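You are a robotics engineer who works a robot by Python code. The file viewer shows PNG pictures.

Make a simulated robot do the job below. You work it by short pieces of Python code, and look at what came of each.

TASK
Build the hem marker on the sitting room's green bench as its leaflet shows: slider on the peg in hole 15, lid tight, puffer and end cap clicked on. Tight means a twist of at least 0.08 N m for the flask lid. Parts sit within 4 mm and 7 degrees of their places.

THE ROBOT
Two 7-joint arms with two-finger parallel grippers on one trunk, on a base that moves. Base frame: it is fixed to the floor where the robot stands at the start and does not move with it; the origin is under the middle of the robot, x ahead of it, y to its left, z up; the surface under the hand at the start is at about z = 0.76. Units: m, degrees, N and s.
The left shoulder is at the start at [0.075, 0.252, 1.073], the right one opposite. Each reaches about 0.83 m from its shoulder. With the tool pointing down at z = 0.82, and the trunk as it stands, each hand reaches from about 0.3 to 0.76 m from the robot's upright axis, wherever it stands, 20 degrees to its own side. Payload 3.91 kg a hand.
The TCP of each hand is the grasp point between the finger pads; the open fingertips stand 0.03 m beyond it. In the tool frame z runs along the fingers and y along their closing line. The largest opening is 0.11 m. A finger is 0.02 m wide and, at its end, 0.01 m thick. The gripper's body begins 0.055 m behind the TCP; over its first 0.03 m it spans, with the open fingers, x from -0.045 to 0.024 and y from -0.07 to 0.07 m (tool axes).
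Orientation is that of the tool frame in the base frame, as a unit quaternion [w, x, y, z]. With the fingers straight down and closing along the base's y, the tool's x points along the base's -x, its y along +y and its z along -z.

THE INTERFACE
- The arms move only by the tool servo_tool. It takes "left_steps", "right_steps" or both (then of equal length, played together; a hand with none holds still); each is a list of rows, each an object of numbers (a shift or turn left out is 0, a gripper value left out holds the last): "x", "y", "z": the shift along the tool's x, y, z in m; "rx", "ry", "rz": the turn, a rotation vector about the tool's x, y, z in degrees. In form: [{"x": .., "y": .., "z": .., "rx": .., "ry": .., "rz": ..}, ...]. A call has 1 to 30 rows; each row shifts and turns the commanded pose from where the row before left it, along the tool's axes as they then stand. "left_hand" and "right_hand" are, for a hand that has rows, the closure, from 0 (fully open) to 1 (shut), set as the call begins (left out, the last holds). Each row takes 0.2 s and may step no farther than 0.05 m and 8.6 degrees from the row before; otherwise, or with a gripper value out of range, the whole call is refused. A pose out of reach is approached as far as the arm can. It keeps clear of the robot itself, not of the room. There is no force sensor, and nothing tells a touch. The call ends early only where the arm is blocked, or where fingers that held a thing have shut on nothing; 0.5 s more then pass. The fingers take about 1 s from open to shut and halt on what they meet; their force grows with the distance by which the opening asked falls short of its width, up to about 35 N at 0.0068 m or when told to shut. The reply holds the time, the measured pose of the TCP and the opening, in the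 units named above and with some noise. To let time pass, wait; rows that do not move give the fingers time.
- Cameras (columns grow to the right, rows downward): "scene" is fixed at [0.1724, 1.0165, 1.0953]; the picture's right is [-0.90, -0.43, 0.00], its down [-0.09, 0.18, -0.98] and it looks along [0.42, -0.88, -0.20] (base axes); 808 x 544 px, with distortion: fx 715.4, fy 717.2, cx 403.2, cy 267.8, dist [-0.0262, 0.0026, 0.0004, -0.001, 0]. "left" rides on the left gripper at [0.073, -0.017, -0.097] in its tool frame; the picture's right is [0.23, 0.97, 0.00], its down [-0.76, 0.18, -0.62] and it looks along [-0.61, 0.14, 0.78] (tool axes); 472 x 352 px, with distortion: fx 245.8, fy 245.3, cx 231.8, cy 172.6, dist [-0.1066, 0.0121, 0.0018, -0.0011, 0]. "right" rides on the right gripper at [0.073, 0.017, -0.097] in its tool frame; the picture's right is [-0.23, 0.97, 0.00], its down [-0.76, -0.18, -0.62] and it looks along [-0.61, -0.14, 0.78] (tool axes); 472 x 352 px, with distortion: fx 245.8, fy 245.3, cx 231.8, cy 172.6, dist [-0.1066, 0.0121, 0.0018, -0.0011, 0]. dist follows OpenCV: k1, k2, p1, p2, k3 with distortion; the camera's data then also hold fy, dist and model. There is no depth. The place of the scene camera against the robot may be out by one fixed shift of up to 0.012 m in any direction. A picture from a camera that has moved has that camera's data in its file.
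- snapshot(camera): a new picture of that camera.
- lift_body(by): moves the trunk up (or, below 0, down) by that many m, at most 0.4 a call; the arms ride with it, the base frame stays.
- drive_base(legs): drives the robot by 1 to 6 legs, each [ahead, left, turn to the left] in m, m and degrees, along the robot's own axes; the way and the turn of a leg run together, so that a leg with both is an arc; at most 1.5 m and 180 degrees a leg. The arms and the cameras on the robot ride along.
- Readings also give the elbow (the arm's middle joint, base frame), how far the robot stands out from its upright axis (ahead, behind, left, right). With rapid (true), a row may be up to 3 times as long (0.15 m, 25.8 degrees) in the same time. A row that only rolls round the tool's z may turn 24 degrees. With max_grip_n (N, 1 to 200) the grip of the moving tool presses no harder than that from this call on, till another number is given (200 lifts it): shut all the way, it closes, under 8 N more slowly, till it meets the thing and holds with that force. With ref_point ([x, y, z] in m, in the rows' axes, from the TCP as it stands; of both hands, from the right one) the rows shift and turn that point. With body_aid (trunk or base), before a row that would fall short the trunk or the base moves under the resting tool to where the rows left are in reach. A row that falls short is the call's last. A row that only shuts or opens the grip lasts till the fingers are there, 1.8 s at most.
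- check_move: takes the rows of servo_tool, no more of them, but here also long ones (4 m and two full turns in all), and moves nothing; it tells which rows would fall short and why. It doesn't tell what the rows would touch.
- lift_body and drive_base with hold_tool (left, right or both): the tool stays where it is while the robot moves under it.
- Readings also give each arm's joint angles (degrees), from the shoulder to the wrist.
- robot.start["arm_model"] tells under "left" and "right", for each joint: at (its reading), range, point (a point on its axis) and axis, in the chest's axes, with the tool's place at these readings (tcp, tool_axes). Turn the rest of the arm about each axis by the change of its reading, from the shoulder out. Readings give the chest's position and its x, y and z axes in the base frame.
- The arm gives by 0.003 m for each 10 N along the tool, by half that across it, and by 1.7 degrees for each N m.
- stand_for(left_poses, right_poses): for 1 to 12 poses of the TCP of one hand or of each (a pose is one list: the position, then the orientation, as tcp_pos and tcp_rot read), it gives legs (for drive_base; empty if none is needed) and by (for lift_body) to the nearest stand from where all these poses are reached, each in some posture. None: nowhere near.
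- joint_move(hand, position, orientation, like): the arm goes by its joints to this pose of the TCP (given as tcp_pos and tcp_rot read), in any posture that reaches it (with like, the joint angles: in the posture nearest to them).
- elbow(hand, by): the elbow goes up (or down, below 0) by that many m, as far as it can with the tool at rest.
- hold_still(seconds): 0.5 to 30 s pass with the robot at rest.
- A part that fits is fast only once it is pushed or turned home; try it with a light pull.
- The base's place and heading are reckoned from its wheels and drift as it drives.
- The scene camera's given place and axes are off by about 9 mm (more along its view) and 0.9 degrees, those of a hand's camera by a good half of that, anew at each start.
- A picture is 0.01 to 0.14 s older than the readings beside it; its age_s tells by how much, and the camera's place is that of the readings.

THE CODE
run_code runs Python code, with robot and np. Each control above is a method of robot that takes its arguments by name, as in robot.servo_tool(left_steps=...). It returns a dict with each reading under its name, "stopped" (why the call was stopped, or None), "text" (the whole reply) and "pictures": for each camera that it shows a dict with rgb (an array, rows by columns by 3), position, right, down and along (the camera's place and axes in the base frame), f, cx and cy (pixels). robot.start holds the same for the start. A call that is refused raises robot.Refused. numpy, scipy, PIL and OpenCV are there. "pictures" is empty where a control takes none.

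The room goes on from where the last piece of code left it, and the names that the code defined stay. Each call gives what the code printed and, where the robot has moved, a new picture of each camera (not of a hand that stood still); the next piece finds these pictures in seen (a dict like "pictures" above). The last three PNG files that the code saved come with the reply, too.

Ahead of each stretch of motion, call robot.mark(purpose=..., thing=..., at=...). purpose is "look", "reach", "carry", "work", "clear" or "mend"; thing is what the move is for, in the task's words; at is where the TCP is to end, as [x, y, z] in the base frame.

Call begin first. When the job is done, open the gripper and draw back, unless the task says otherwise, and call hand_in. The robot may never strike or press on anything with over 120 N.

Request:
begin()

```text
The code runs in /workdir/runs/start0.
time: 0.0
left_tcp_pos: [0.4021, 0.3136, 1.0984]
left_tcp_rot: [0.001, 0.0, 1.0, 0.0]
left_grip_width: 0.1097
left_joint angles: [12.5, 125.7, 42.2, 114.8, 128.0, -91.0, 44.1]
left_elbow: [0.1673, 0.5112, 1.264]
right_tcp_pos: [0.4286, -0.0608, 1.0983]
right_tcp_rot: [0.0, 0.001, 1.0, 0.0]
right_grip_width: 0.1099
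right_joint angles: [132.8, 18.8, -65.2, 100.8, -72.8, 115.2, -91.7]
right_elbow: [0.3894, -0.3324, 1.1465]
trunk travel left (down, up): [-0.336, 0.178]
robot x, y, heading: [0.0015, 0.0023, -0.3]
stands out: [0.482, 0.309, 0.591, 0.402]
chest position: [0.0589, 0.0003, 1.0848]
chest axes: [[0.8518, 0.0, -0.5239], [0.0, 1.0, 0.0], [0.5239, 0.0, 0.8518]]
at 0 s; pictures: scene, right, left
```

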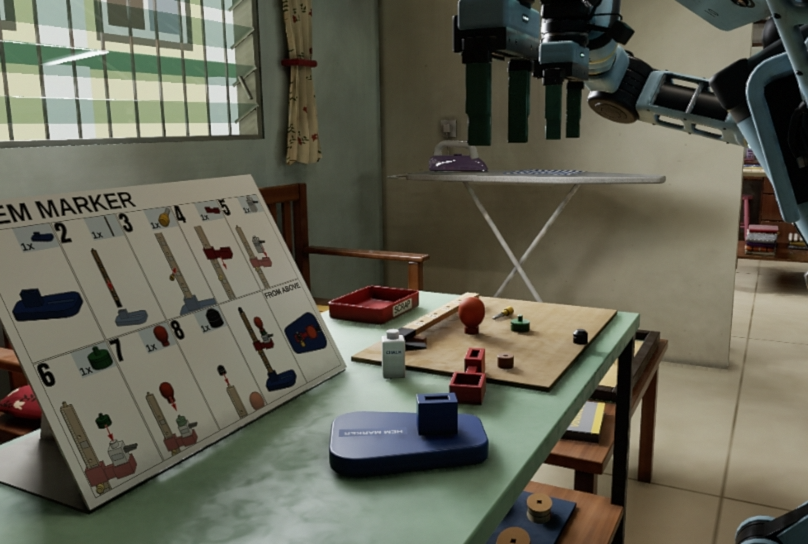

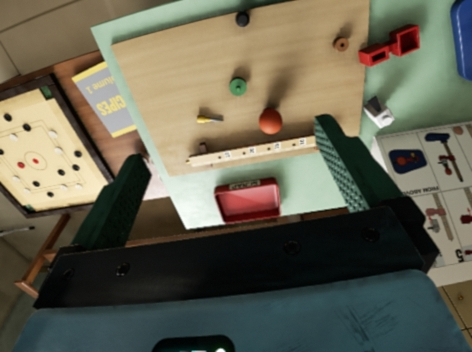

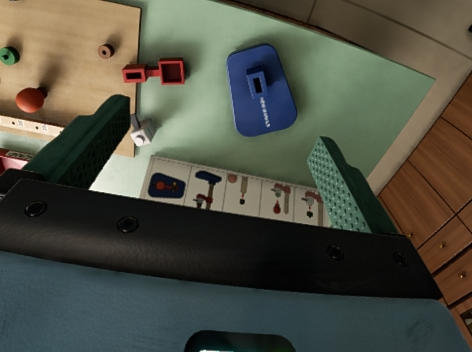

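```python
import cv2, os
from PIL import Image
print(os.getcwd())
print(robot.start.keys())
for k,v in robot.start.items():
    if k!='pictures': print(k,v)
for k,p in robot.start['pictures'].items():
    print(k,{a:b for a,b in p.items() if a!='rgb'})
    Image.fromarray(p['rgb']).save(k+'0.png')
def crop(p,box,s,name):
    im=Image.fromarray(p['rgb'] if isinstance(p,dict) else p).crop(box)
    im=im.resize((int(im.width*s),int(im.height*s)),Image.LANCZOS); im.save(name)
P0=robot.start['pictures']
crop(P0['scene'],(0,160,360,520),3.5,'a.png')
crop(P0['scene'],(310,270,650,490),4,'b.png')
print([m for m in dir(robot) if not m.startswith('_')])
```

```text
/workdir/runs/start0
dict_keys(['stopped', 'text', 'time', 'left_tcp_pos', 'left_tcp_rot', 'left_grip_width', 'left_joint angles', 'left_elbow', 'right_tcp_pos', 'right_tcp_rot', 'right_grip_width', 'right_joint angles', 'right_elbow', 'trunk travel left (down, up)', 'robot x, y, heading', 'stands out', 'chest position', 'chest axes', 'pictures', 'arm_model'])
stopped None
text time: 0.0
left_tcp_pos: [0.4021, 0.3136, 1.0984]
left_tcp_rot: [0.001, 0.0, 1.0, 0.0]
left_grip_width: 0.1097
left_joint angles: [12.5, 125.7, 42.2, 114.8, 128.0, -91.0, 44.1]
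left_elbow: [0.1673, 0.5112, 1.264]
right_tcp_pos: [0.4286, -0.0608, 1.0983]
right_tcp_rot: [0.0, 0.001, 1.0, 0.0]
right_grip_width: 0.1099
right_joint angles: [132.8, 18.8, -65.2, 100.8, -72.8, 115.2, -91.7]
right_elbow: [0.3894, -0.3324, 1.1465]
trunk travel left (down, up): [-0.336, 0.178]
robot x, y, heading: [0.0015, 0.0023, -0.3]
stands out: [0.482, 0.309, 0.591, 0.402]
chest position: [0.0589, 0.0003, 1.0848]
chest axes: [[0.8518, 0.0, -0.5239], [0.0, 1.0, 0.0], [0.5239, 0.0, 0.8518]]
time 0.0
left_tcp_pos [0.4021, 0.3136, 1.0984]
left_tcp_rot [0.001, 0.0, 1.0, 0.0]
left_grip_width 0.1097
left_joint angles [12.5, 125.7, 42.2, 114.8, 128.0, -91.0, 44.1]
left_elbow [0.1673, 0.5112, 1.264]
right_tcp_pos [0.4286, -0.0608, 1.0983]
right_tcp_rot [0.0, 0.001, 1.0, 0.0]
right_grip_width 0.1099
right_joint angles [132.8, 18.8, -65.2, 100.8, -72.8, 115.2, -91.7]
right_elbow [0.3894, -0.3324, 1.1465]
trunk travel left (down, up) [-0.336, 0.178]
robot x, y, heading [0.0015, 0.0023, -0.3]
stands out [0.482, 0.309, 0.591, 0.402]
chest position [0.0589, 0.0003, 1.0848]
chest axes [[0.8518, 0.0, -0.5239], [0.0, 1.0, 0.0], [0.5239, 0.0, 0.8518]]
arm_model {'left': {'at': [12.54, 125.67, 42.17, 114.8, 127.95, -90.97, 44.13], 'range': [[-66.0, 170.0], [-23.0, 147.0], [-147.0, 147.0], [2.0, 144.0], [-164.0, 164.0], [-115.0, 115.0], [-172.0, 172.0]], 'point': [[0.02, 0.182, 0.0], [0.02, 0.252, 0.0], [0.0074, 0.3331, 0.0568], [-0.004, 0.5106, 0.2102], [0.0594, 0.4594, 0.2728], [0.1853, 0.314, 0.3544], [0.2141, 0.314, 0.3076]], 'axis': [[0.0, -1.0, 0.0], [0.9762, 0.0, 0.2171], [0.1266, -0.8124, -0.5692], [0.786, 0.4322, -0.4421], [-0.6024, 0.6961, -0.3905], [-0.5929, -0.7179, -0.3649], [-0.5241, 0.0, 0.8517]], 'slides': [False, False, False, False, False, False, False], 'tcp': [0.2848,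 0.314, 0.1926], 'tool_axes': [[-0.8517, -0.0001, -0.5241], [-0.0001, 1.0, 0.0], [0.5241, 0.0, -0.8517]]}, 'right': {'at': [132.76, 18.84, -65.17, 100.84, -72.79, 115.16, -91.71], 'range': [[-66.0, 170.0], [-23.0, 147.0], [-147.0, 147.0], [2.0, 144.0], [-164.0, 164.0], [-115.0, 115.0], [-172.0, 172.0]], 'point': [[0.02, -0.182, 0.0], [0.02, -0.252, 0.0], [0.0894, -0.2842, 0.0641], [0.2492, -0.3337, 0.2291], [0.2497, -0.2495, 0.2879], [0.208, -0.0606, 0.3668], [0.2369, -0.0605, 0.32]], 'axis': [[0.0, -1.0, 0.0], [0.6789, 0.0, -0.7342], [0.6949, -0.3229, 0.6425], [-0.7157, -0.3974, 0.5743], [-0.1993, 0.9043, 0.3774], [-0.8511, 0.0311, -0.524], [0.5243, 0.0007, -0.8515]], 'slides': [False, False, False, False, False, False, False], 'tcp': [0.3076, -0.0604, 0.205], 'tool_axes': [[-0.8515, 0.0013, -0.5243], [0.0007, 1.0, 0.0013], [0.5243, 0.0007, -0.8515]]}}
scene {'position': array([0.1724, 1.0165, 1.0953]), 'right': array([-0.9016, -0.4326,  0.    ]), 'down': array([-0.0859,  0.179 , -0.9801]), 'along': array([ 0.424 , -0.8837, -0.1985]), 'f': 715.4, 'cx': 403.2, 'cy': 267.8, 'fy': 717.2, 'dist': array([-0.0262,  0.0026,  0.0004, -0.001 ,  0.    ]), 'model': 'radial', 'age_s': 0.031}
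right {'position': array([ 0.354 , -0.0421,  1.192 ]), 'right': array([0.2267, 0.974 , 0.    ]), 'down': array([ 0.7613, -0.1771,  0.6237]), 'along': array([ 0.6076, -0.1413, -0.7816]), 'f': 245.8, 'cx': 231.8, 'cy': 172.6, 'fy': 245.3, 'dist': array([-0.1066,  0.0121,  0.0018, -0.0011,  0.    ]), 'model': 'radial', 'age_s': 0.031}
left {'position': array([0.3285, 0.2969, 1.1951]), 'right': array([-2.278e-01,  9.737e-01,  1.000e-04]), 'down': array([0.7609, 0.1779, 0.624 ]), 'along': array([ 0.6076,  0.1423, -0.7814]), 'f': 245.8, 'cx': 231.8, 'cy': 172.6, 'fy': 245.3, 'dist': array([-0.1066,  0.0121,  0.0018, -0.0011,  0.    ]), 'model': 'radial', 'age_s': 0.013}
['Refused', 'start']
at 0 s; pictures: left0.png, a.png, b.png
```

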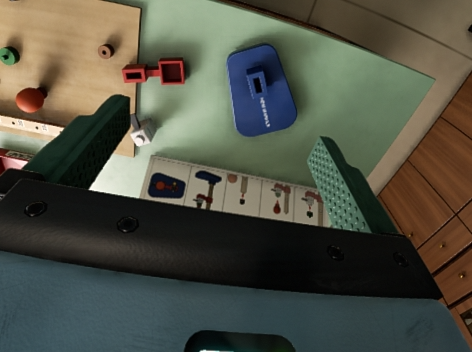

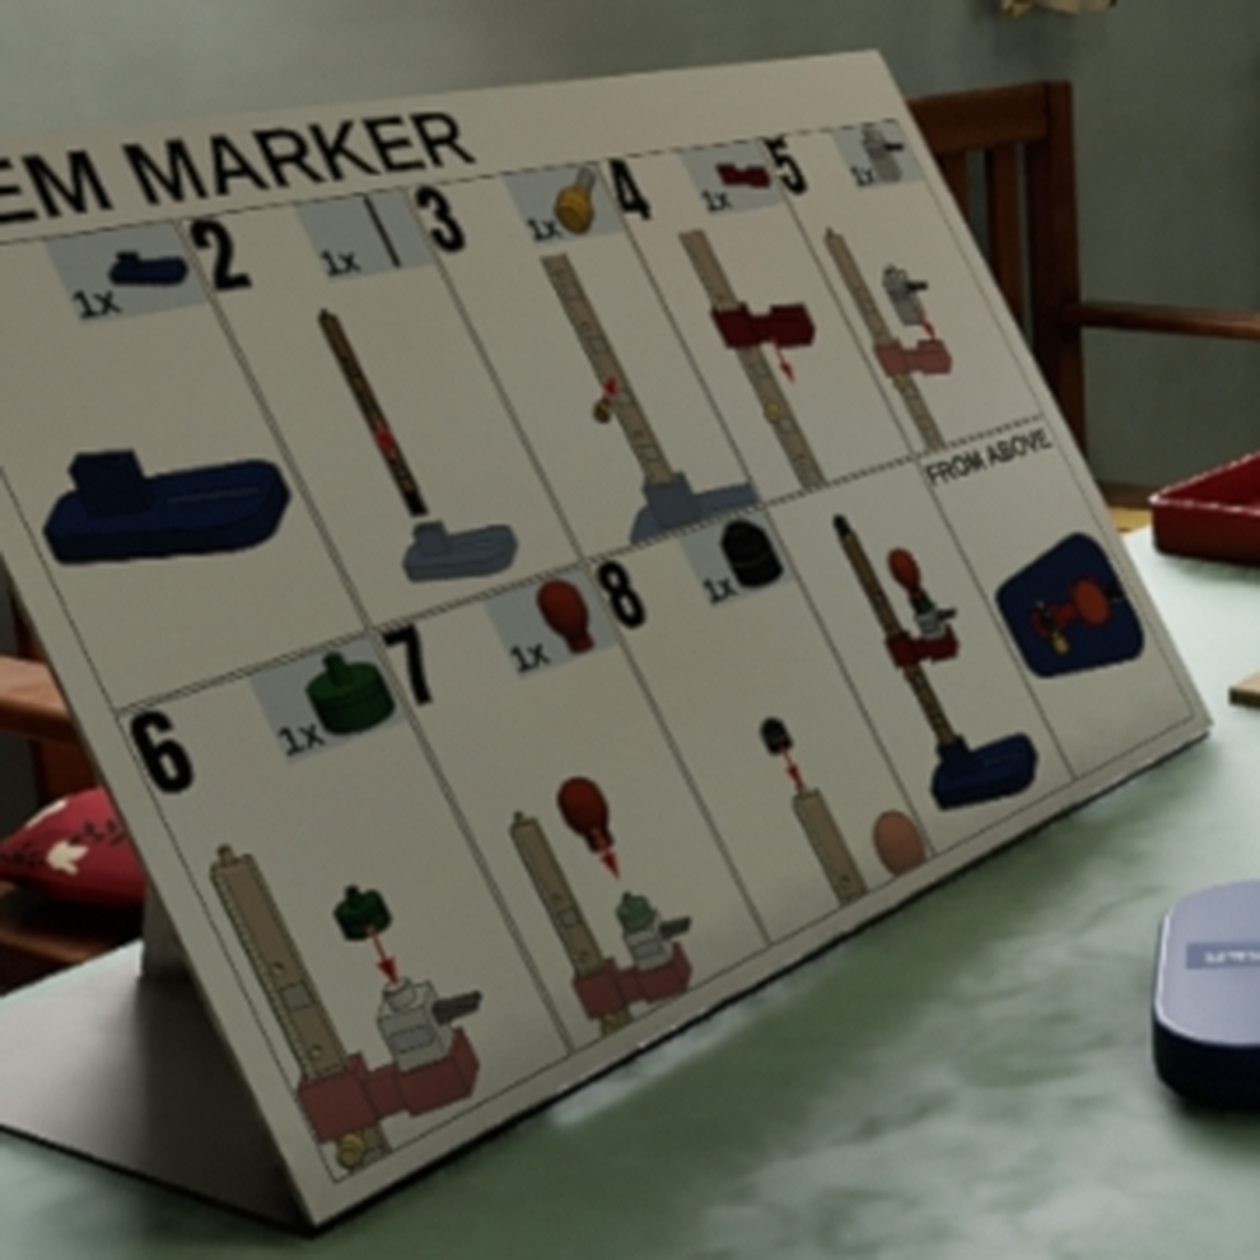

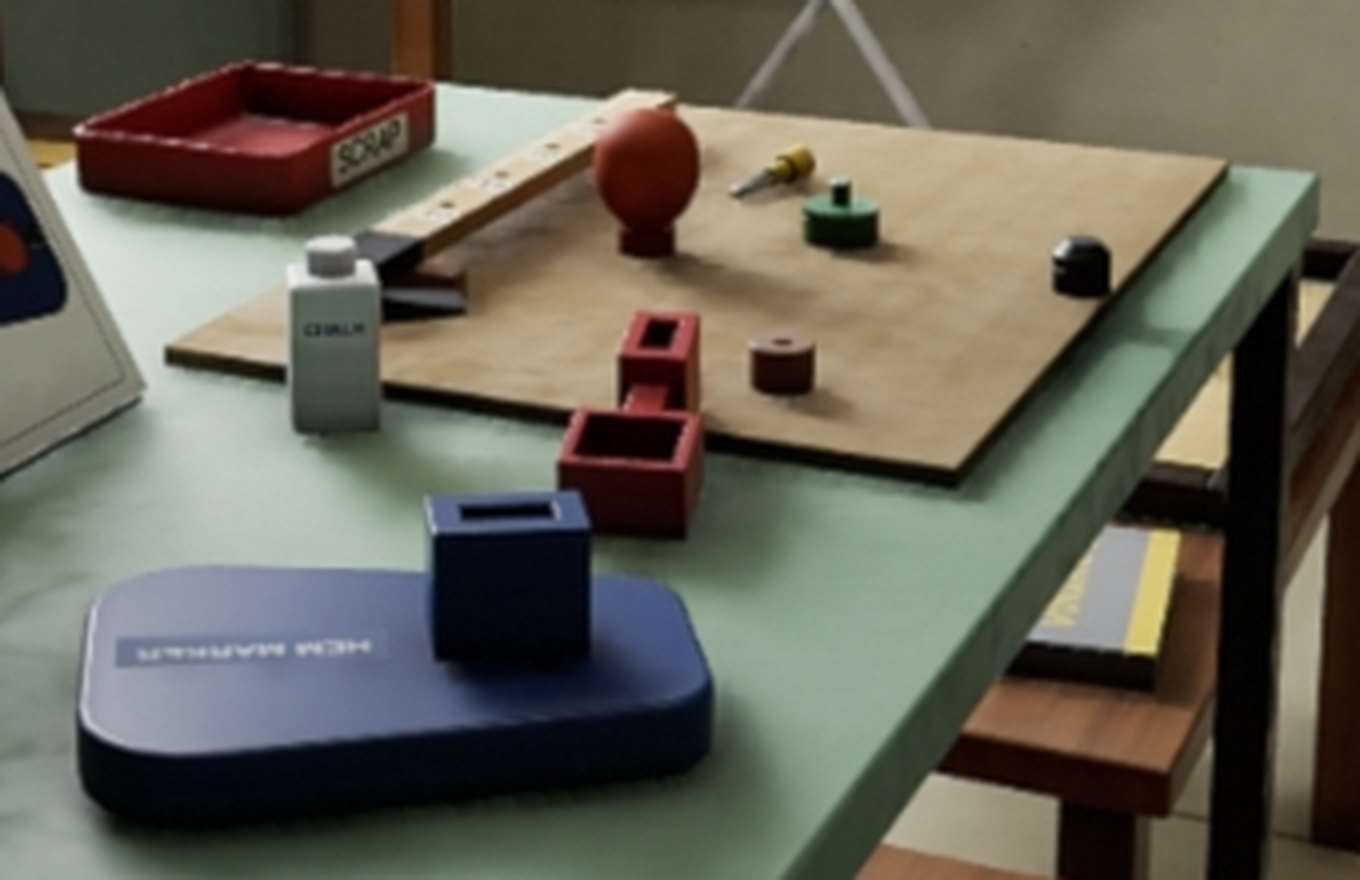

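```python
import time
from scipy.spatial.transform import Rotation as Rot
def snap(cam,n=1):
    ps=[]
    for i in range(n):
        r=robot.snapshot(camera=cam); ps.append(r['pictures'][cam])
    p=dict(ps[-1]); p['rgb']=np.mean([q['rgb'].astype(float) for q in ps],0).round().astype(np.uint8)
    for k in ['position','right','down','along']:
        p[k]=np.mean([q[k] for q in ps],0)
    return p
t=time.time()
r=robot.snapshot(camera='scene'); print(r['text'], r.keys(), time.time()-t)
S0=snap('scene',6); L0=snap('left',6); R0=snap('right',6)
print(time.time()-t)
src=np.float32([[52,222],[256,194],[341,365],[95,497]])
# leaflet corners: row top x at 1/5
dst=np.float32([[320,0],[1600,0],[1600,1000],[0,1000]])+20
H=cv2.getPerspectiveTransform(src,dst)
w=cv2.warpPerspective(S0['rgb'],H,(1640,1040),flags=cv2.INTER_CUBIC)
Image.fromarray(np.clip(w*1.7,0,255).astype(np.uint8)).save('a.png')
crop(R0,(170,0,472,230),4.5,'b.png')
crop(L0,(0,20,340,230),4.5,'c.png')
```

```text
taken dict_keys(['stopped', 'text', 'taken', 'pictures']) 0.7806775569915771
6.375685214996338
at 0 s; pictures: a.png, b.png, c.png
```

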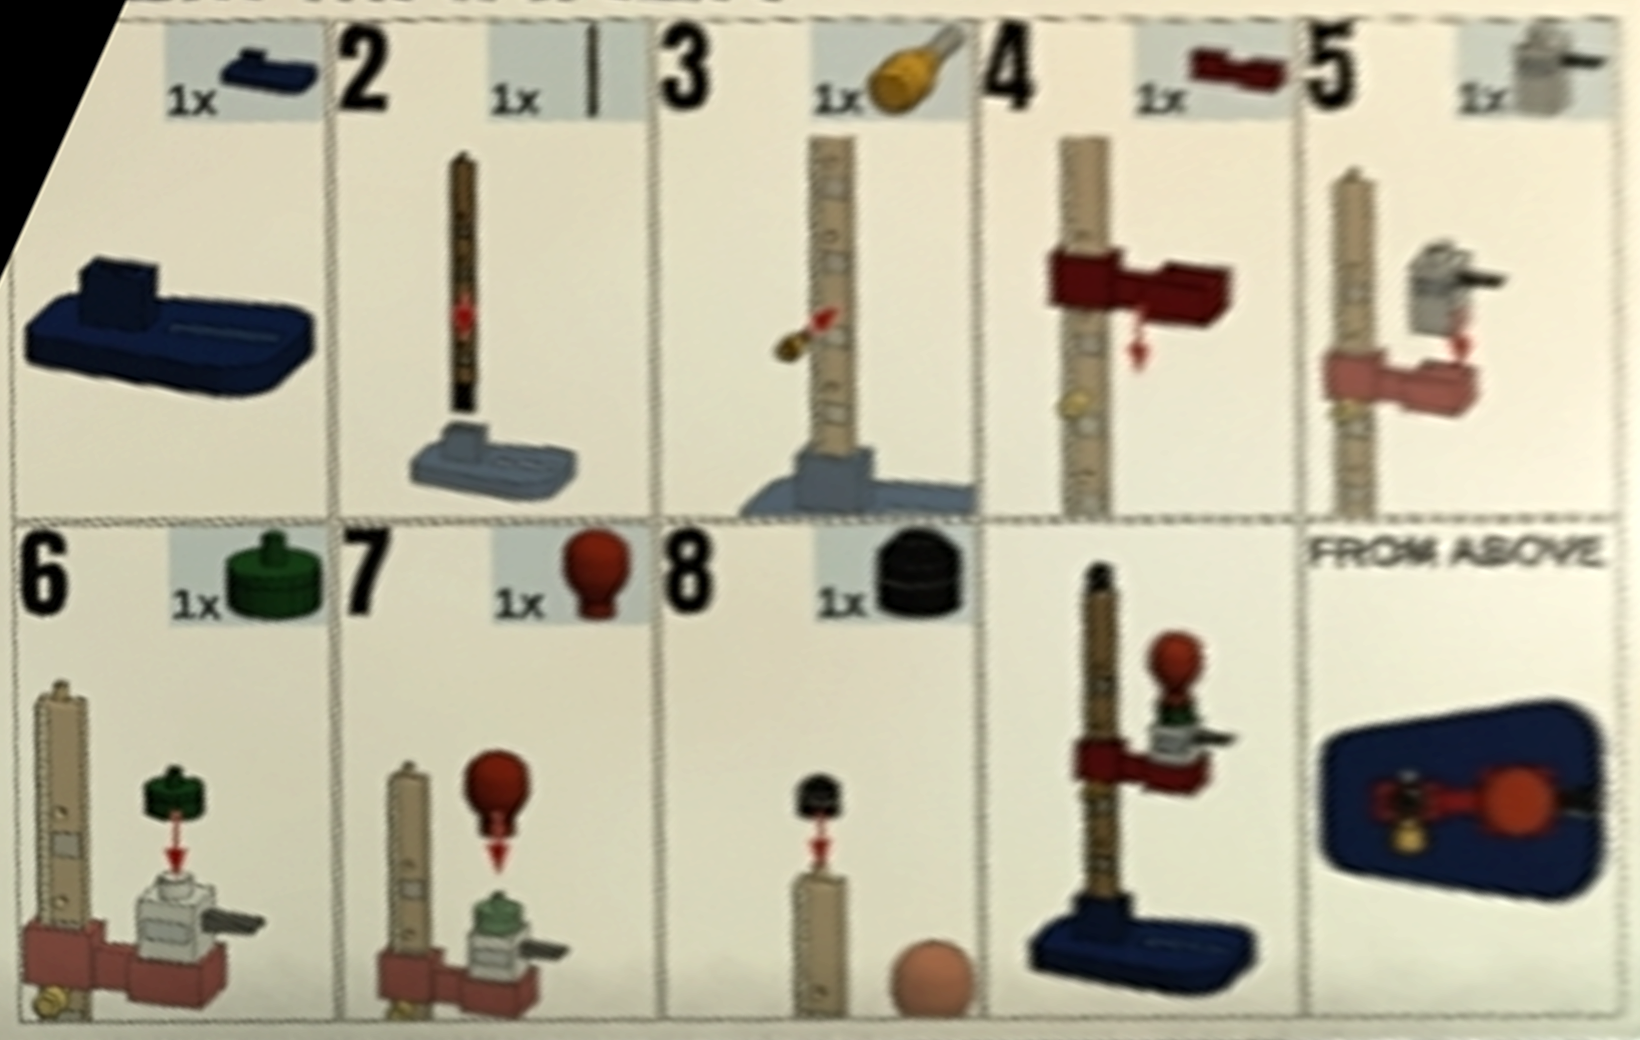

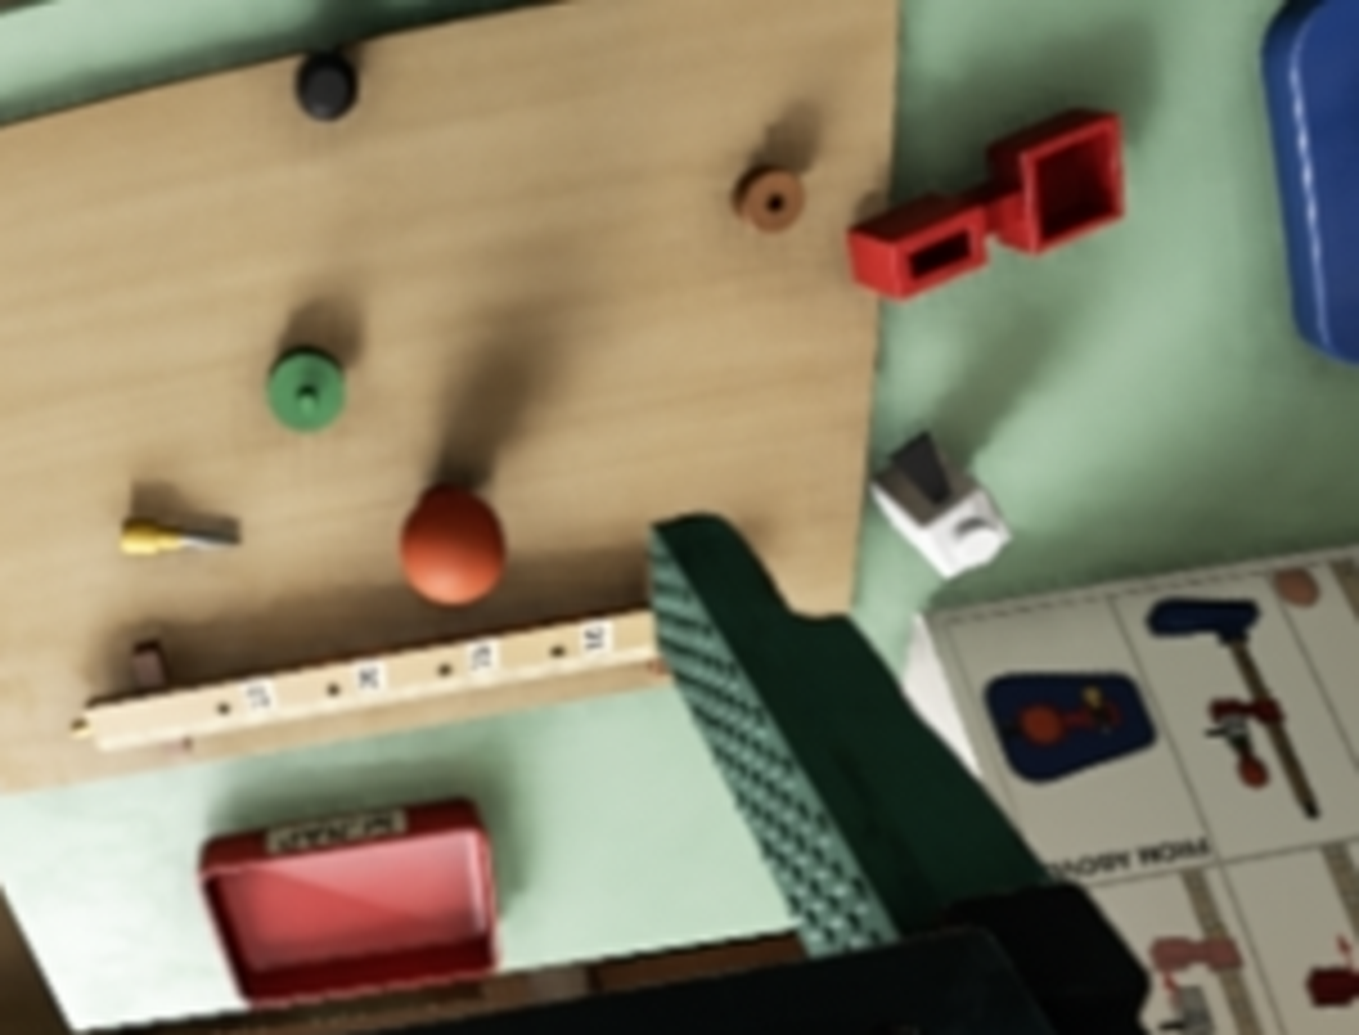

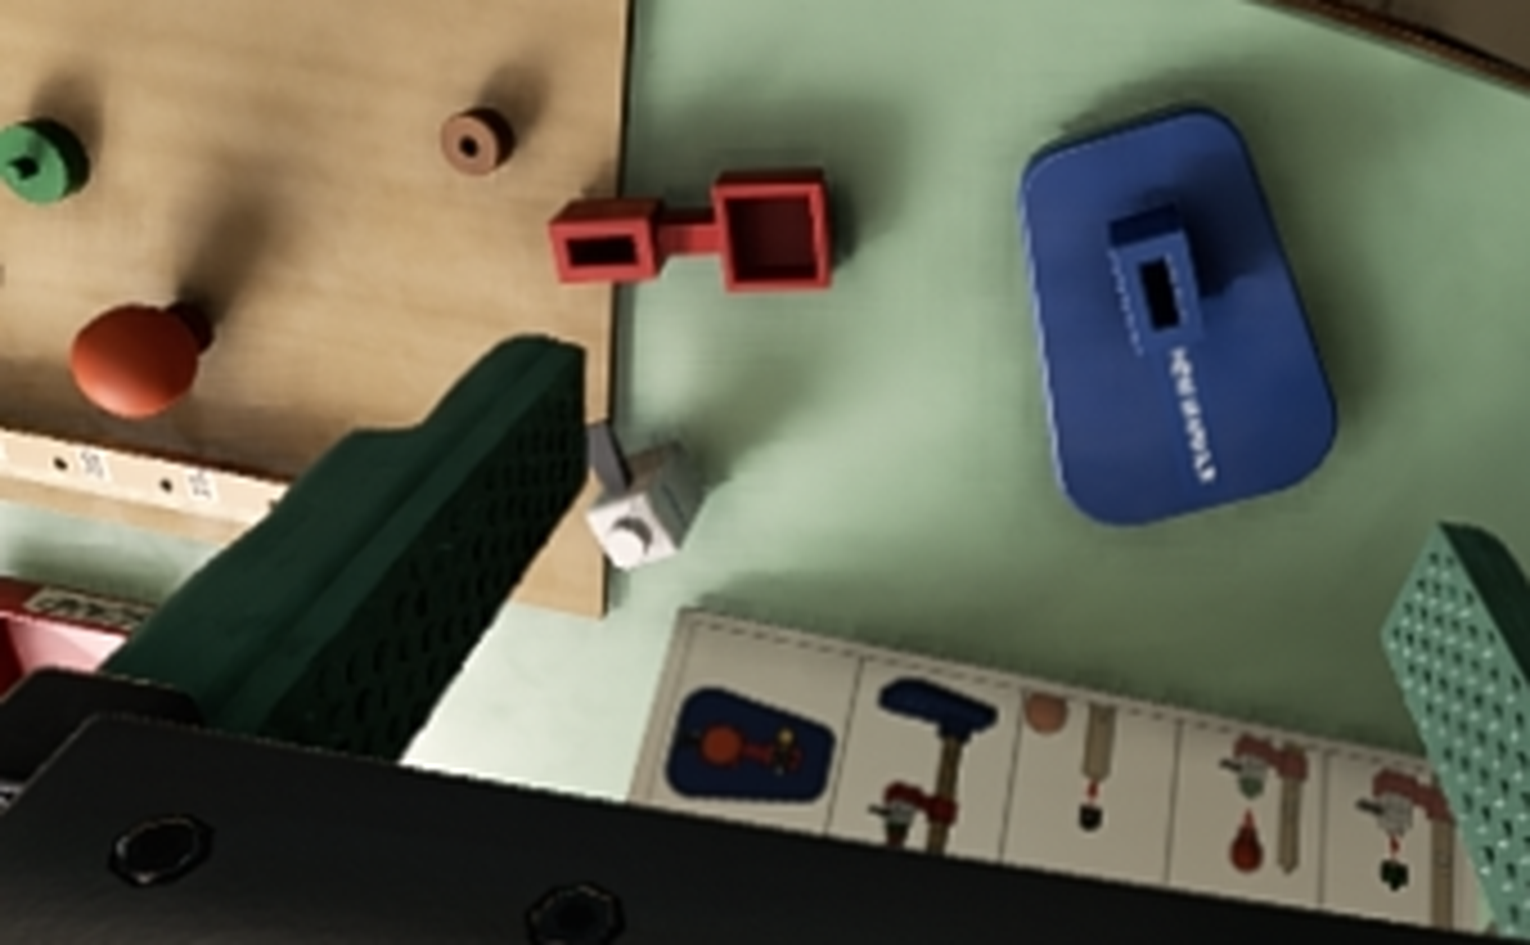

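```python
from PIL import ImageDraw
def K(p): return np.array([[p['f'],0,p['cx']],[0,p['fy'],p['cy']],[0,0,1.]])
def RC(p):
    M=np.array([p['right'],p['down'],p['along']],float).T
    u,s,v=np.linalg.svd(M); return u@v
def ray(p,uv):
    n=cv2.undistortPointsIter(np.array([[uv]],float),K(p),np.array(p['dist'],float),None,None,(3,50,1e-9))[0,0]
    d=RC(p)@np.array([n[0],n[1],1.]); return np.array(p['position'],float),d/np.linalg.norm(d)
def proj(p,X):
    X=np.atleast_2d(np.array(X,float)); Xc=(X-p['position'])@RC(p)
    return cv2.projectPoints(Xc,np.zeros(3),np.zeros(3),K(p),np.array(p['dist'],float))[0][:,0]
def onz(p,uv,z):
    o,d=ray(p,uv); return o+d*(z-o[2])/d[2]
def tri(*obs):
    A=np.zeros((3,3));b=np.zeros(3)
    for p,uv in obs:
        o,d=ray(p,uv); M=np.eye(3)-np.outer(d,d); A+=M;b+=M@o
    X=np.linalg.solve(A,b)
    return X,[np.round(proj(p,X)[0]-uv,1) for p,uv in obs]
def zoom(p,box,s,name=None,step=10,pts=None,lines=None,gain=1.0,gamma=1.0):
    rgb=p['rgb'] if isinstance(p,dict) else p
    rgb=np.clip(255*((rgb/255.)**gamma)*gain,0,255).astype(np.uint8)
    box=[int(b) for b in box]
    im=Image.fromarray(rgb).crop(box); im=im.resize((int(im.width*s),int(im.height*s)),Image.BICUBIC)
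    d=ImageDraw.Draw(im)
    f=lambda u,v:((u-box[0]+.5)*s,(v-box[1]+.5)*s)
    for u in range((box[0]//step+1)*step,box[2],step):
        x=f(u,0)[0]; d.line([x,0,x,7],fill=(0,255,255)); d.text((x+2,7),str(u),fill=(0,255,255))
        for v in range((box[1]//step+1)*step,box[3],step):
            x,y=f(u,v); d.ellipse([x-1,y-1,x+1,y+1],fill=(0,255,255))
    for v in range((box[1]//step+1)*step,box[3],step):
        y=f(0,v)[1]; d.line([0,y,7,y],fill=(0,255,255)); d.text((8,y-4),str(v),fill=(0,255,255))
    if pts is not None:
        for u,v in pts:
            x,y=f(u,v); d.line([x-5,y,x+5,y],fill=(255,0,255)); d.line([x,y-5,x,y+5],fill=(255,0,255))
    if lines is not None:
        for L in lines:
            d.line([f(u,v) for u,v in L],fill=(255,255,0))
    if name: im.save(name)
    return im
def tile(ims,name,cols=None):
    cols=cols or len(ims); rows=(len(ims)+cols-1)//cols
    w=max(i.width for i in ims);h=max(i.height for i in ims)
    o=Image.new('RGB',(w*cols,h*rows))
    for k,i in enumerate(ims): o.paste(i,((k%cols)*w,(k//cols)*h))
    o.save(name)
np.set_printoptions(precision=4,suppress=True,linewidth=150)
zoom(S0,(370,280,530,450),9,'a.png',gamma=.7)
zoom(L0,(90,30,310,160),7,'b.png',gamma=.8)
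zoom(R0,(175,0,435,180),6,'c.png')
```

```text
at 0 s; pictures: a.png, b.png, c.png
```

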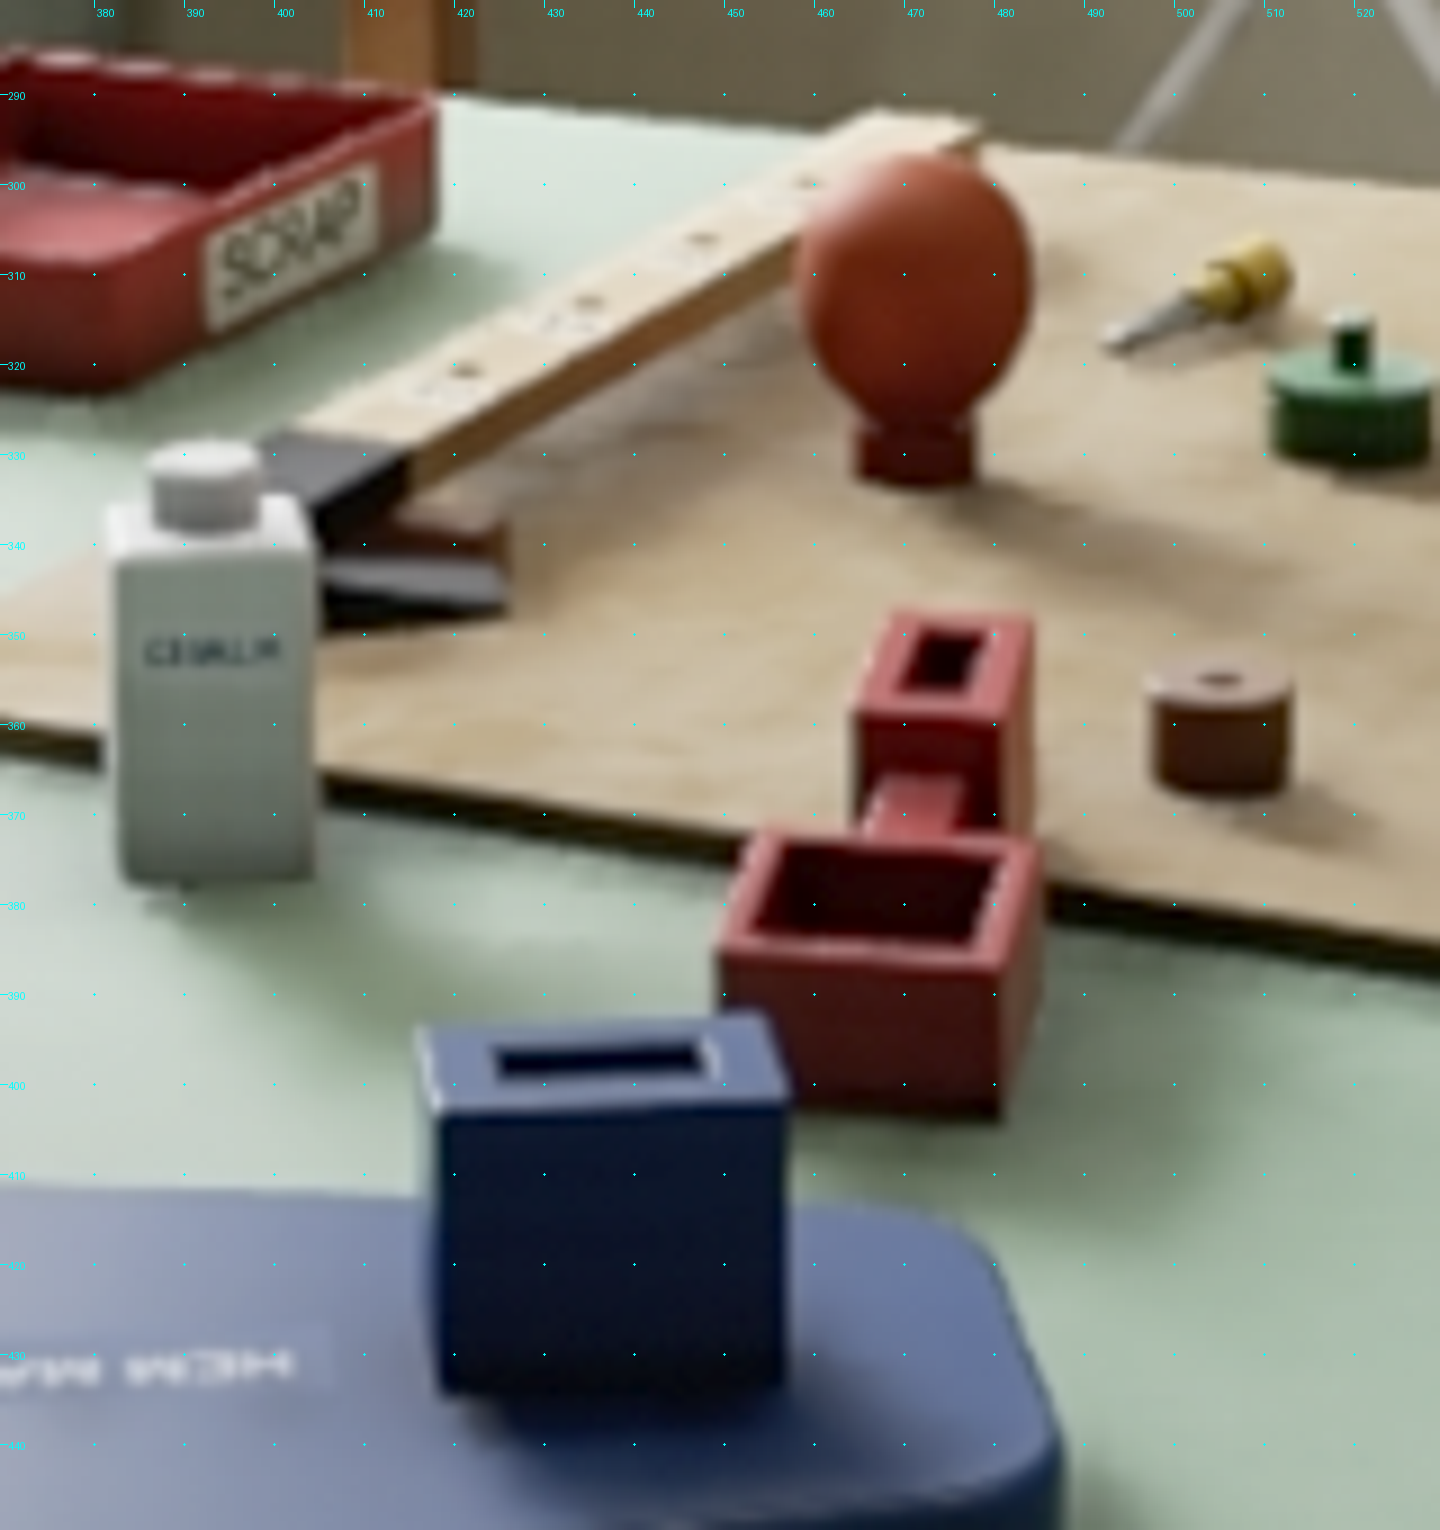

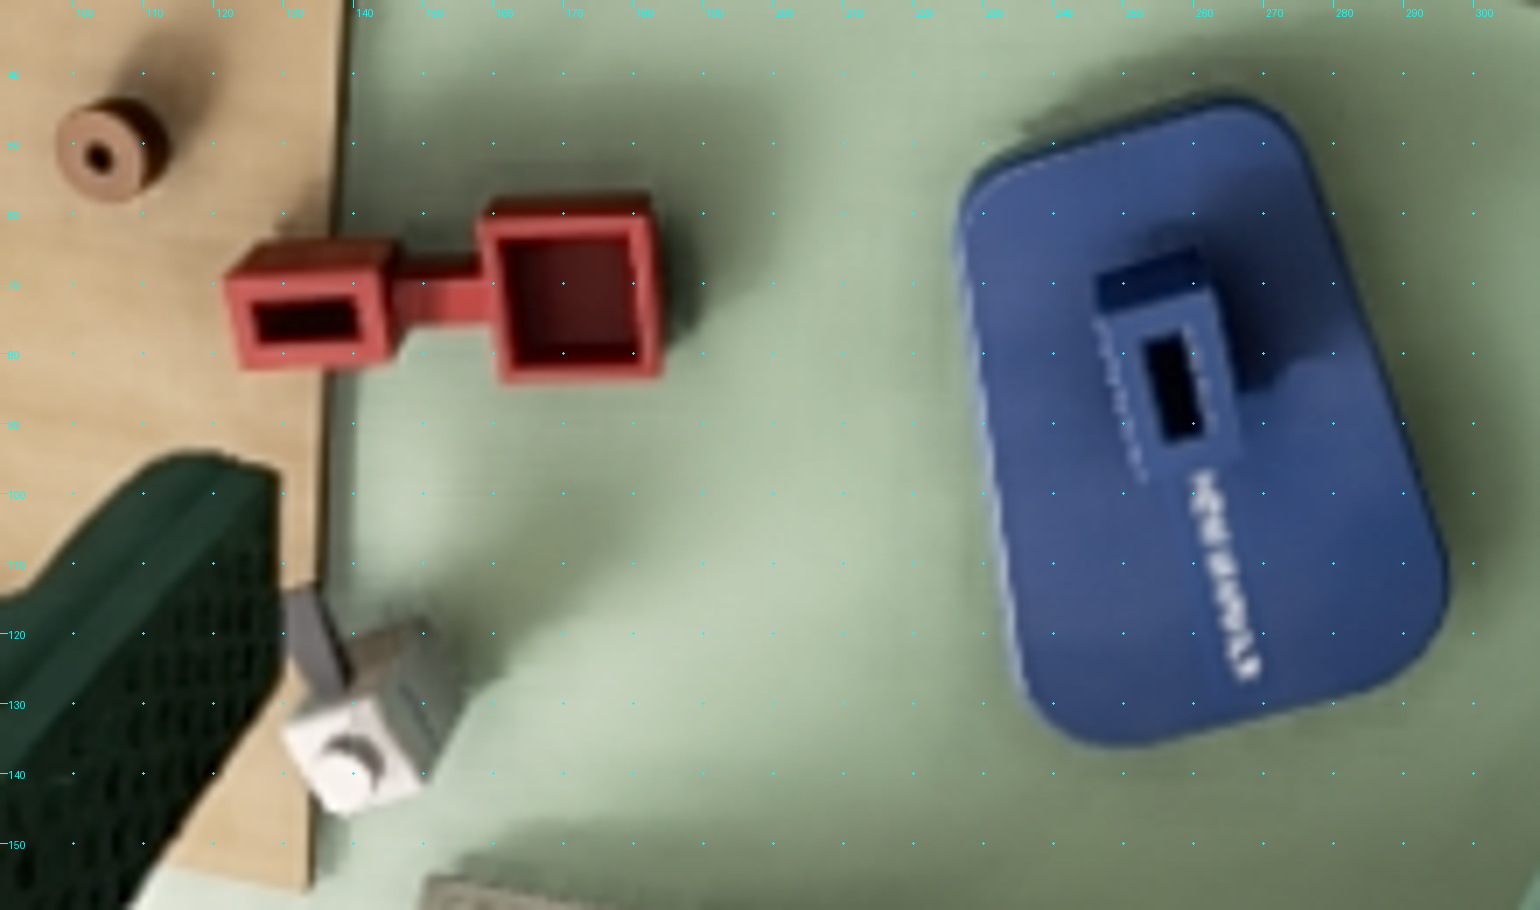

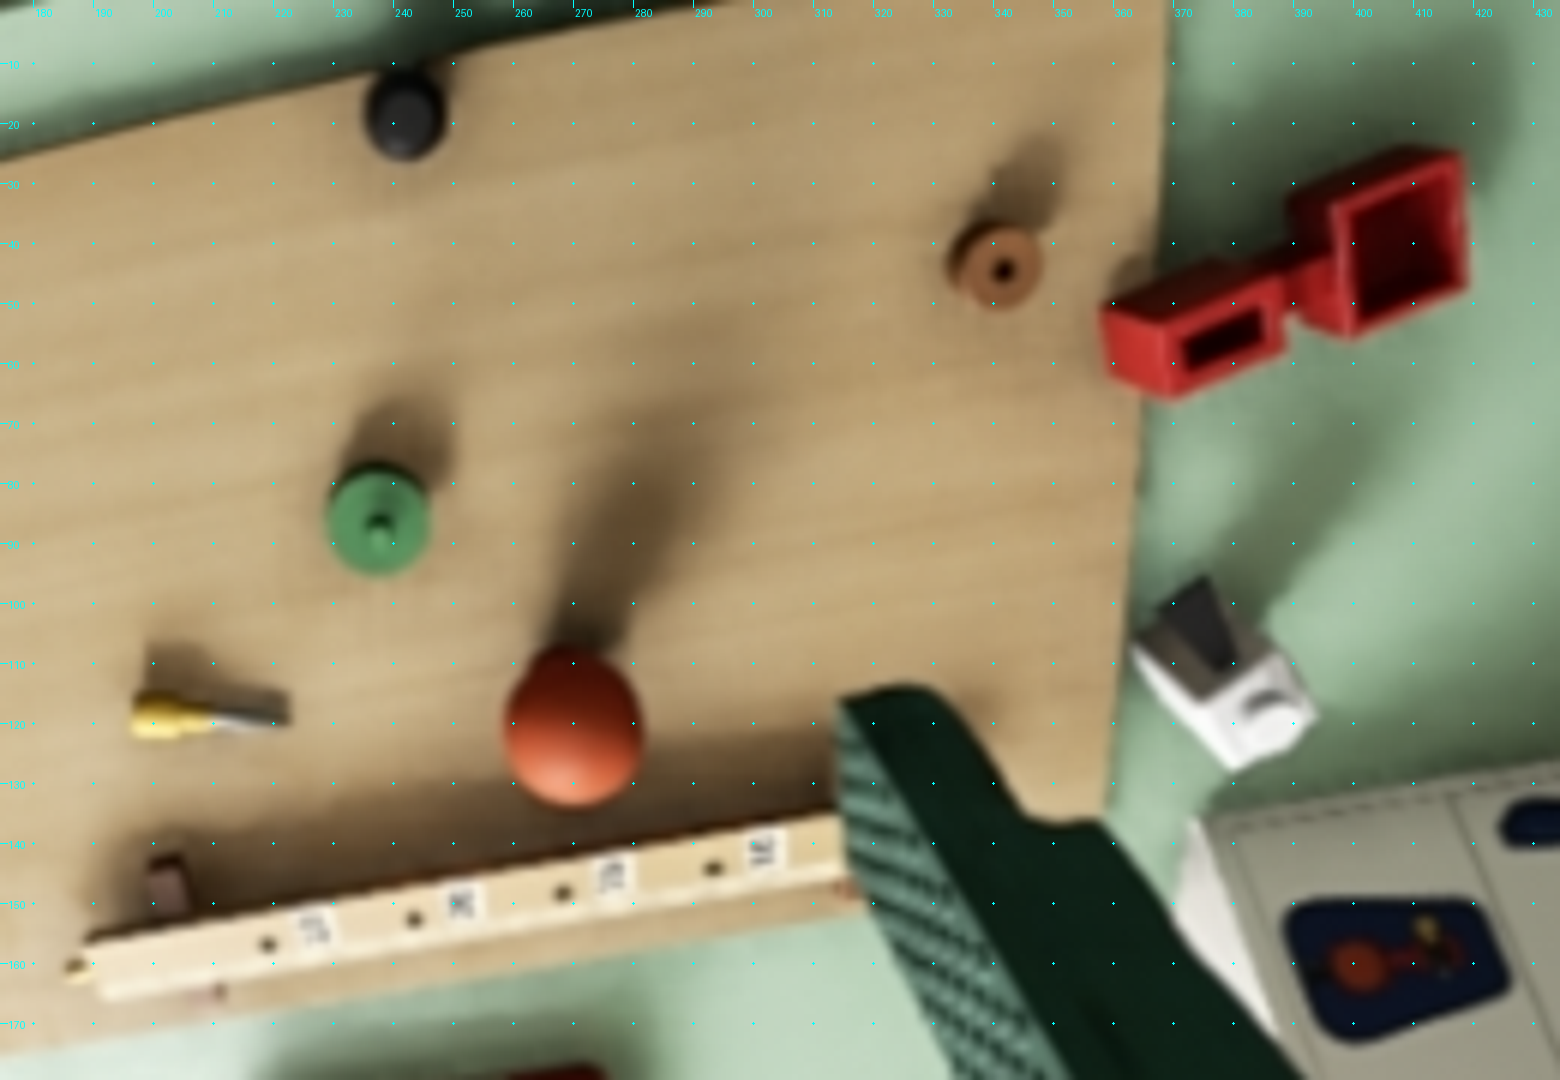

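```python
obs={
'ring':{'S':(505,355),'L':(103.7,52),'R':(341.8,44.3)},
'slotS':{'S':(474.3,353),'L':(133.4,75.2),'R':(378.3,55.8)},
'cupS':{'S':(467.2,378.8),'L':(171.3,72.6),'R':(407.8,40.3)},
'sock':{'S':(436.5,397.4),'L':(257.4,84.8)},
'flasktop':{'S':(392.3,330.3),'L':(139.3,140.8),'R':(388.2,121.3)},
'h10':{'S':(421.2,320.7),'R':(293.3,144.1)},
'h15':{'S':(435,313),'R':(268.2,148.2),'L':(36.6,107.2)},
'h20':{'S':(447.6,306),'R':(243.5,152.6),'L':(13,102.7)},
'h25':{'S':(459,299.8),'R':(219,156.8)},
'lidtop':{'S':(519.8,314.8),'R':(237.7,88.8)},
'puff':{'S':(471.1,311.5),'R':(270.1,121.4),'L':(29.4,80)},
'pegtip':{'S':(493.3,317.8),'R':(222.6,119)},
'peghead':{'S':(509,309.7),'R':(200,118.6)},
}
V={'S':S0,'L':L0,'R':R0}
for k,o in obs.items():
    print(k,*tri(*[(V[c],uv) for c,uv in o.items()]))
tile([zoom(S0,(330,330,400,380),9,gamma=.7),zoom(S0,(530,350,600,400),9,gamma=.7),zoom(S0,(565,300,645,350),9,gamma=.7),zoom(L0,(0,40,70,140),6)],'a.png',2)
zoom(S0,(440,0,640,160),7,'b.png',gamma=.5)
zoom(S0,(320,385,500,485),8,'c.png',gamma=.5)
```

```text
ring [0.4554 0.1114 0.7824] [array([-2.5,  0.6]), array([-2. ,  0.8]), array([ 0.7, -3.3])]
slotS [0.4797 0.1652 0.7974] [array([-1.8,  1. ]), array([-2.2,  1.1]), array([ 1.2, -2.8])]
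cupS [0.4677 0.2225 0.7822] [array([-2. ,  1.3]), array([-2.5,  0.8]), array([ 1.8, -2.6])]
sock [0.4451 0.3654 0.8143] [array([0.9, 0.4]), array([0. , 0.7])]
flasktop [0.5902 0.1832 0.8191] [array([-1.1,  0.9]), array([-1.8,  1.1]), array([ 1. , -1.8])]
h10 [0.6225 0.0164 0.7891] [array([-1.1, -0.8]), array([-0.4, -1.1])]
h15 [ 0.6063 -0.0301  0.7863] [array([5.8, 2.8]), array([-0.5, -8.5]), array([-1.2, 13.5])]
h20 [ 0.6042 -0.0783  0.7876] [array([5.4, 2.4]), array([-0.6, -8.6]), array([-1.2, 13.4])]
h25 [ 0.6166 -0.1304  0.7913] [array([-1.6, -1. ]), array([-0.6, -1.6])]
lidtop [ 0.4882 -0.0652  0.7949] [array([-2.7, -1.1]), array([-1.1, -2.7])]
puff [ 0.5425 -0.0197  0.8004] [array([4.5, 1.8]), array([-0.7, -9.6]), array([-1. , 13.7])]
pegtip [ 0.5458 -0.106   0.7732] [array([-2.4, -1.2]), array([-0.9, -2.3])]
peghead [ 0.5314 -0.1451  0.7799] [array([-2.9, -1.3]), array([-1.2, -2.7])]
at 0 s; pictures: a.png, b.png, c.png
```

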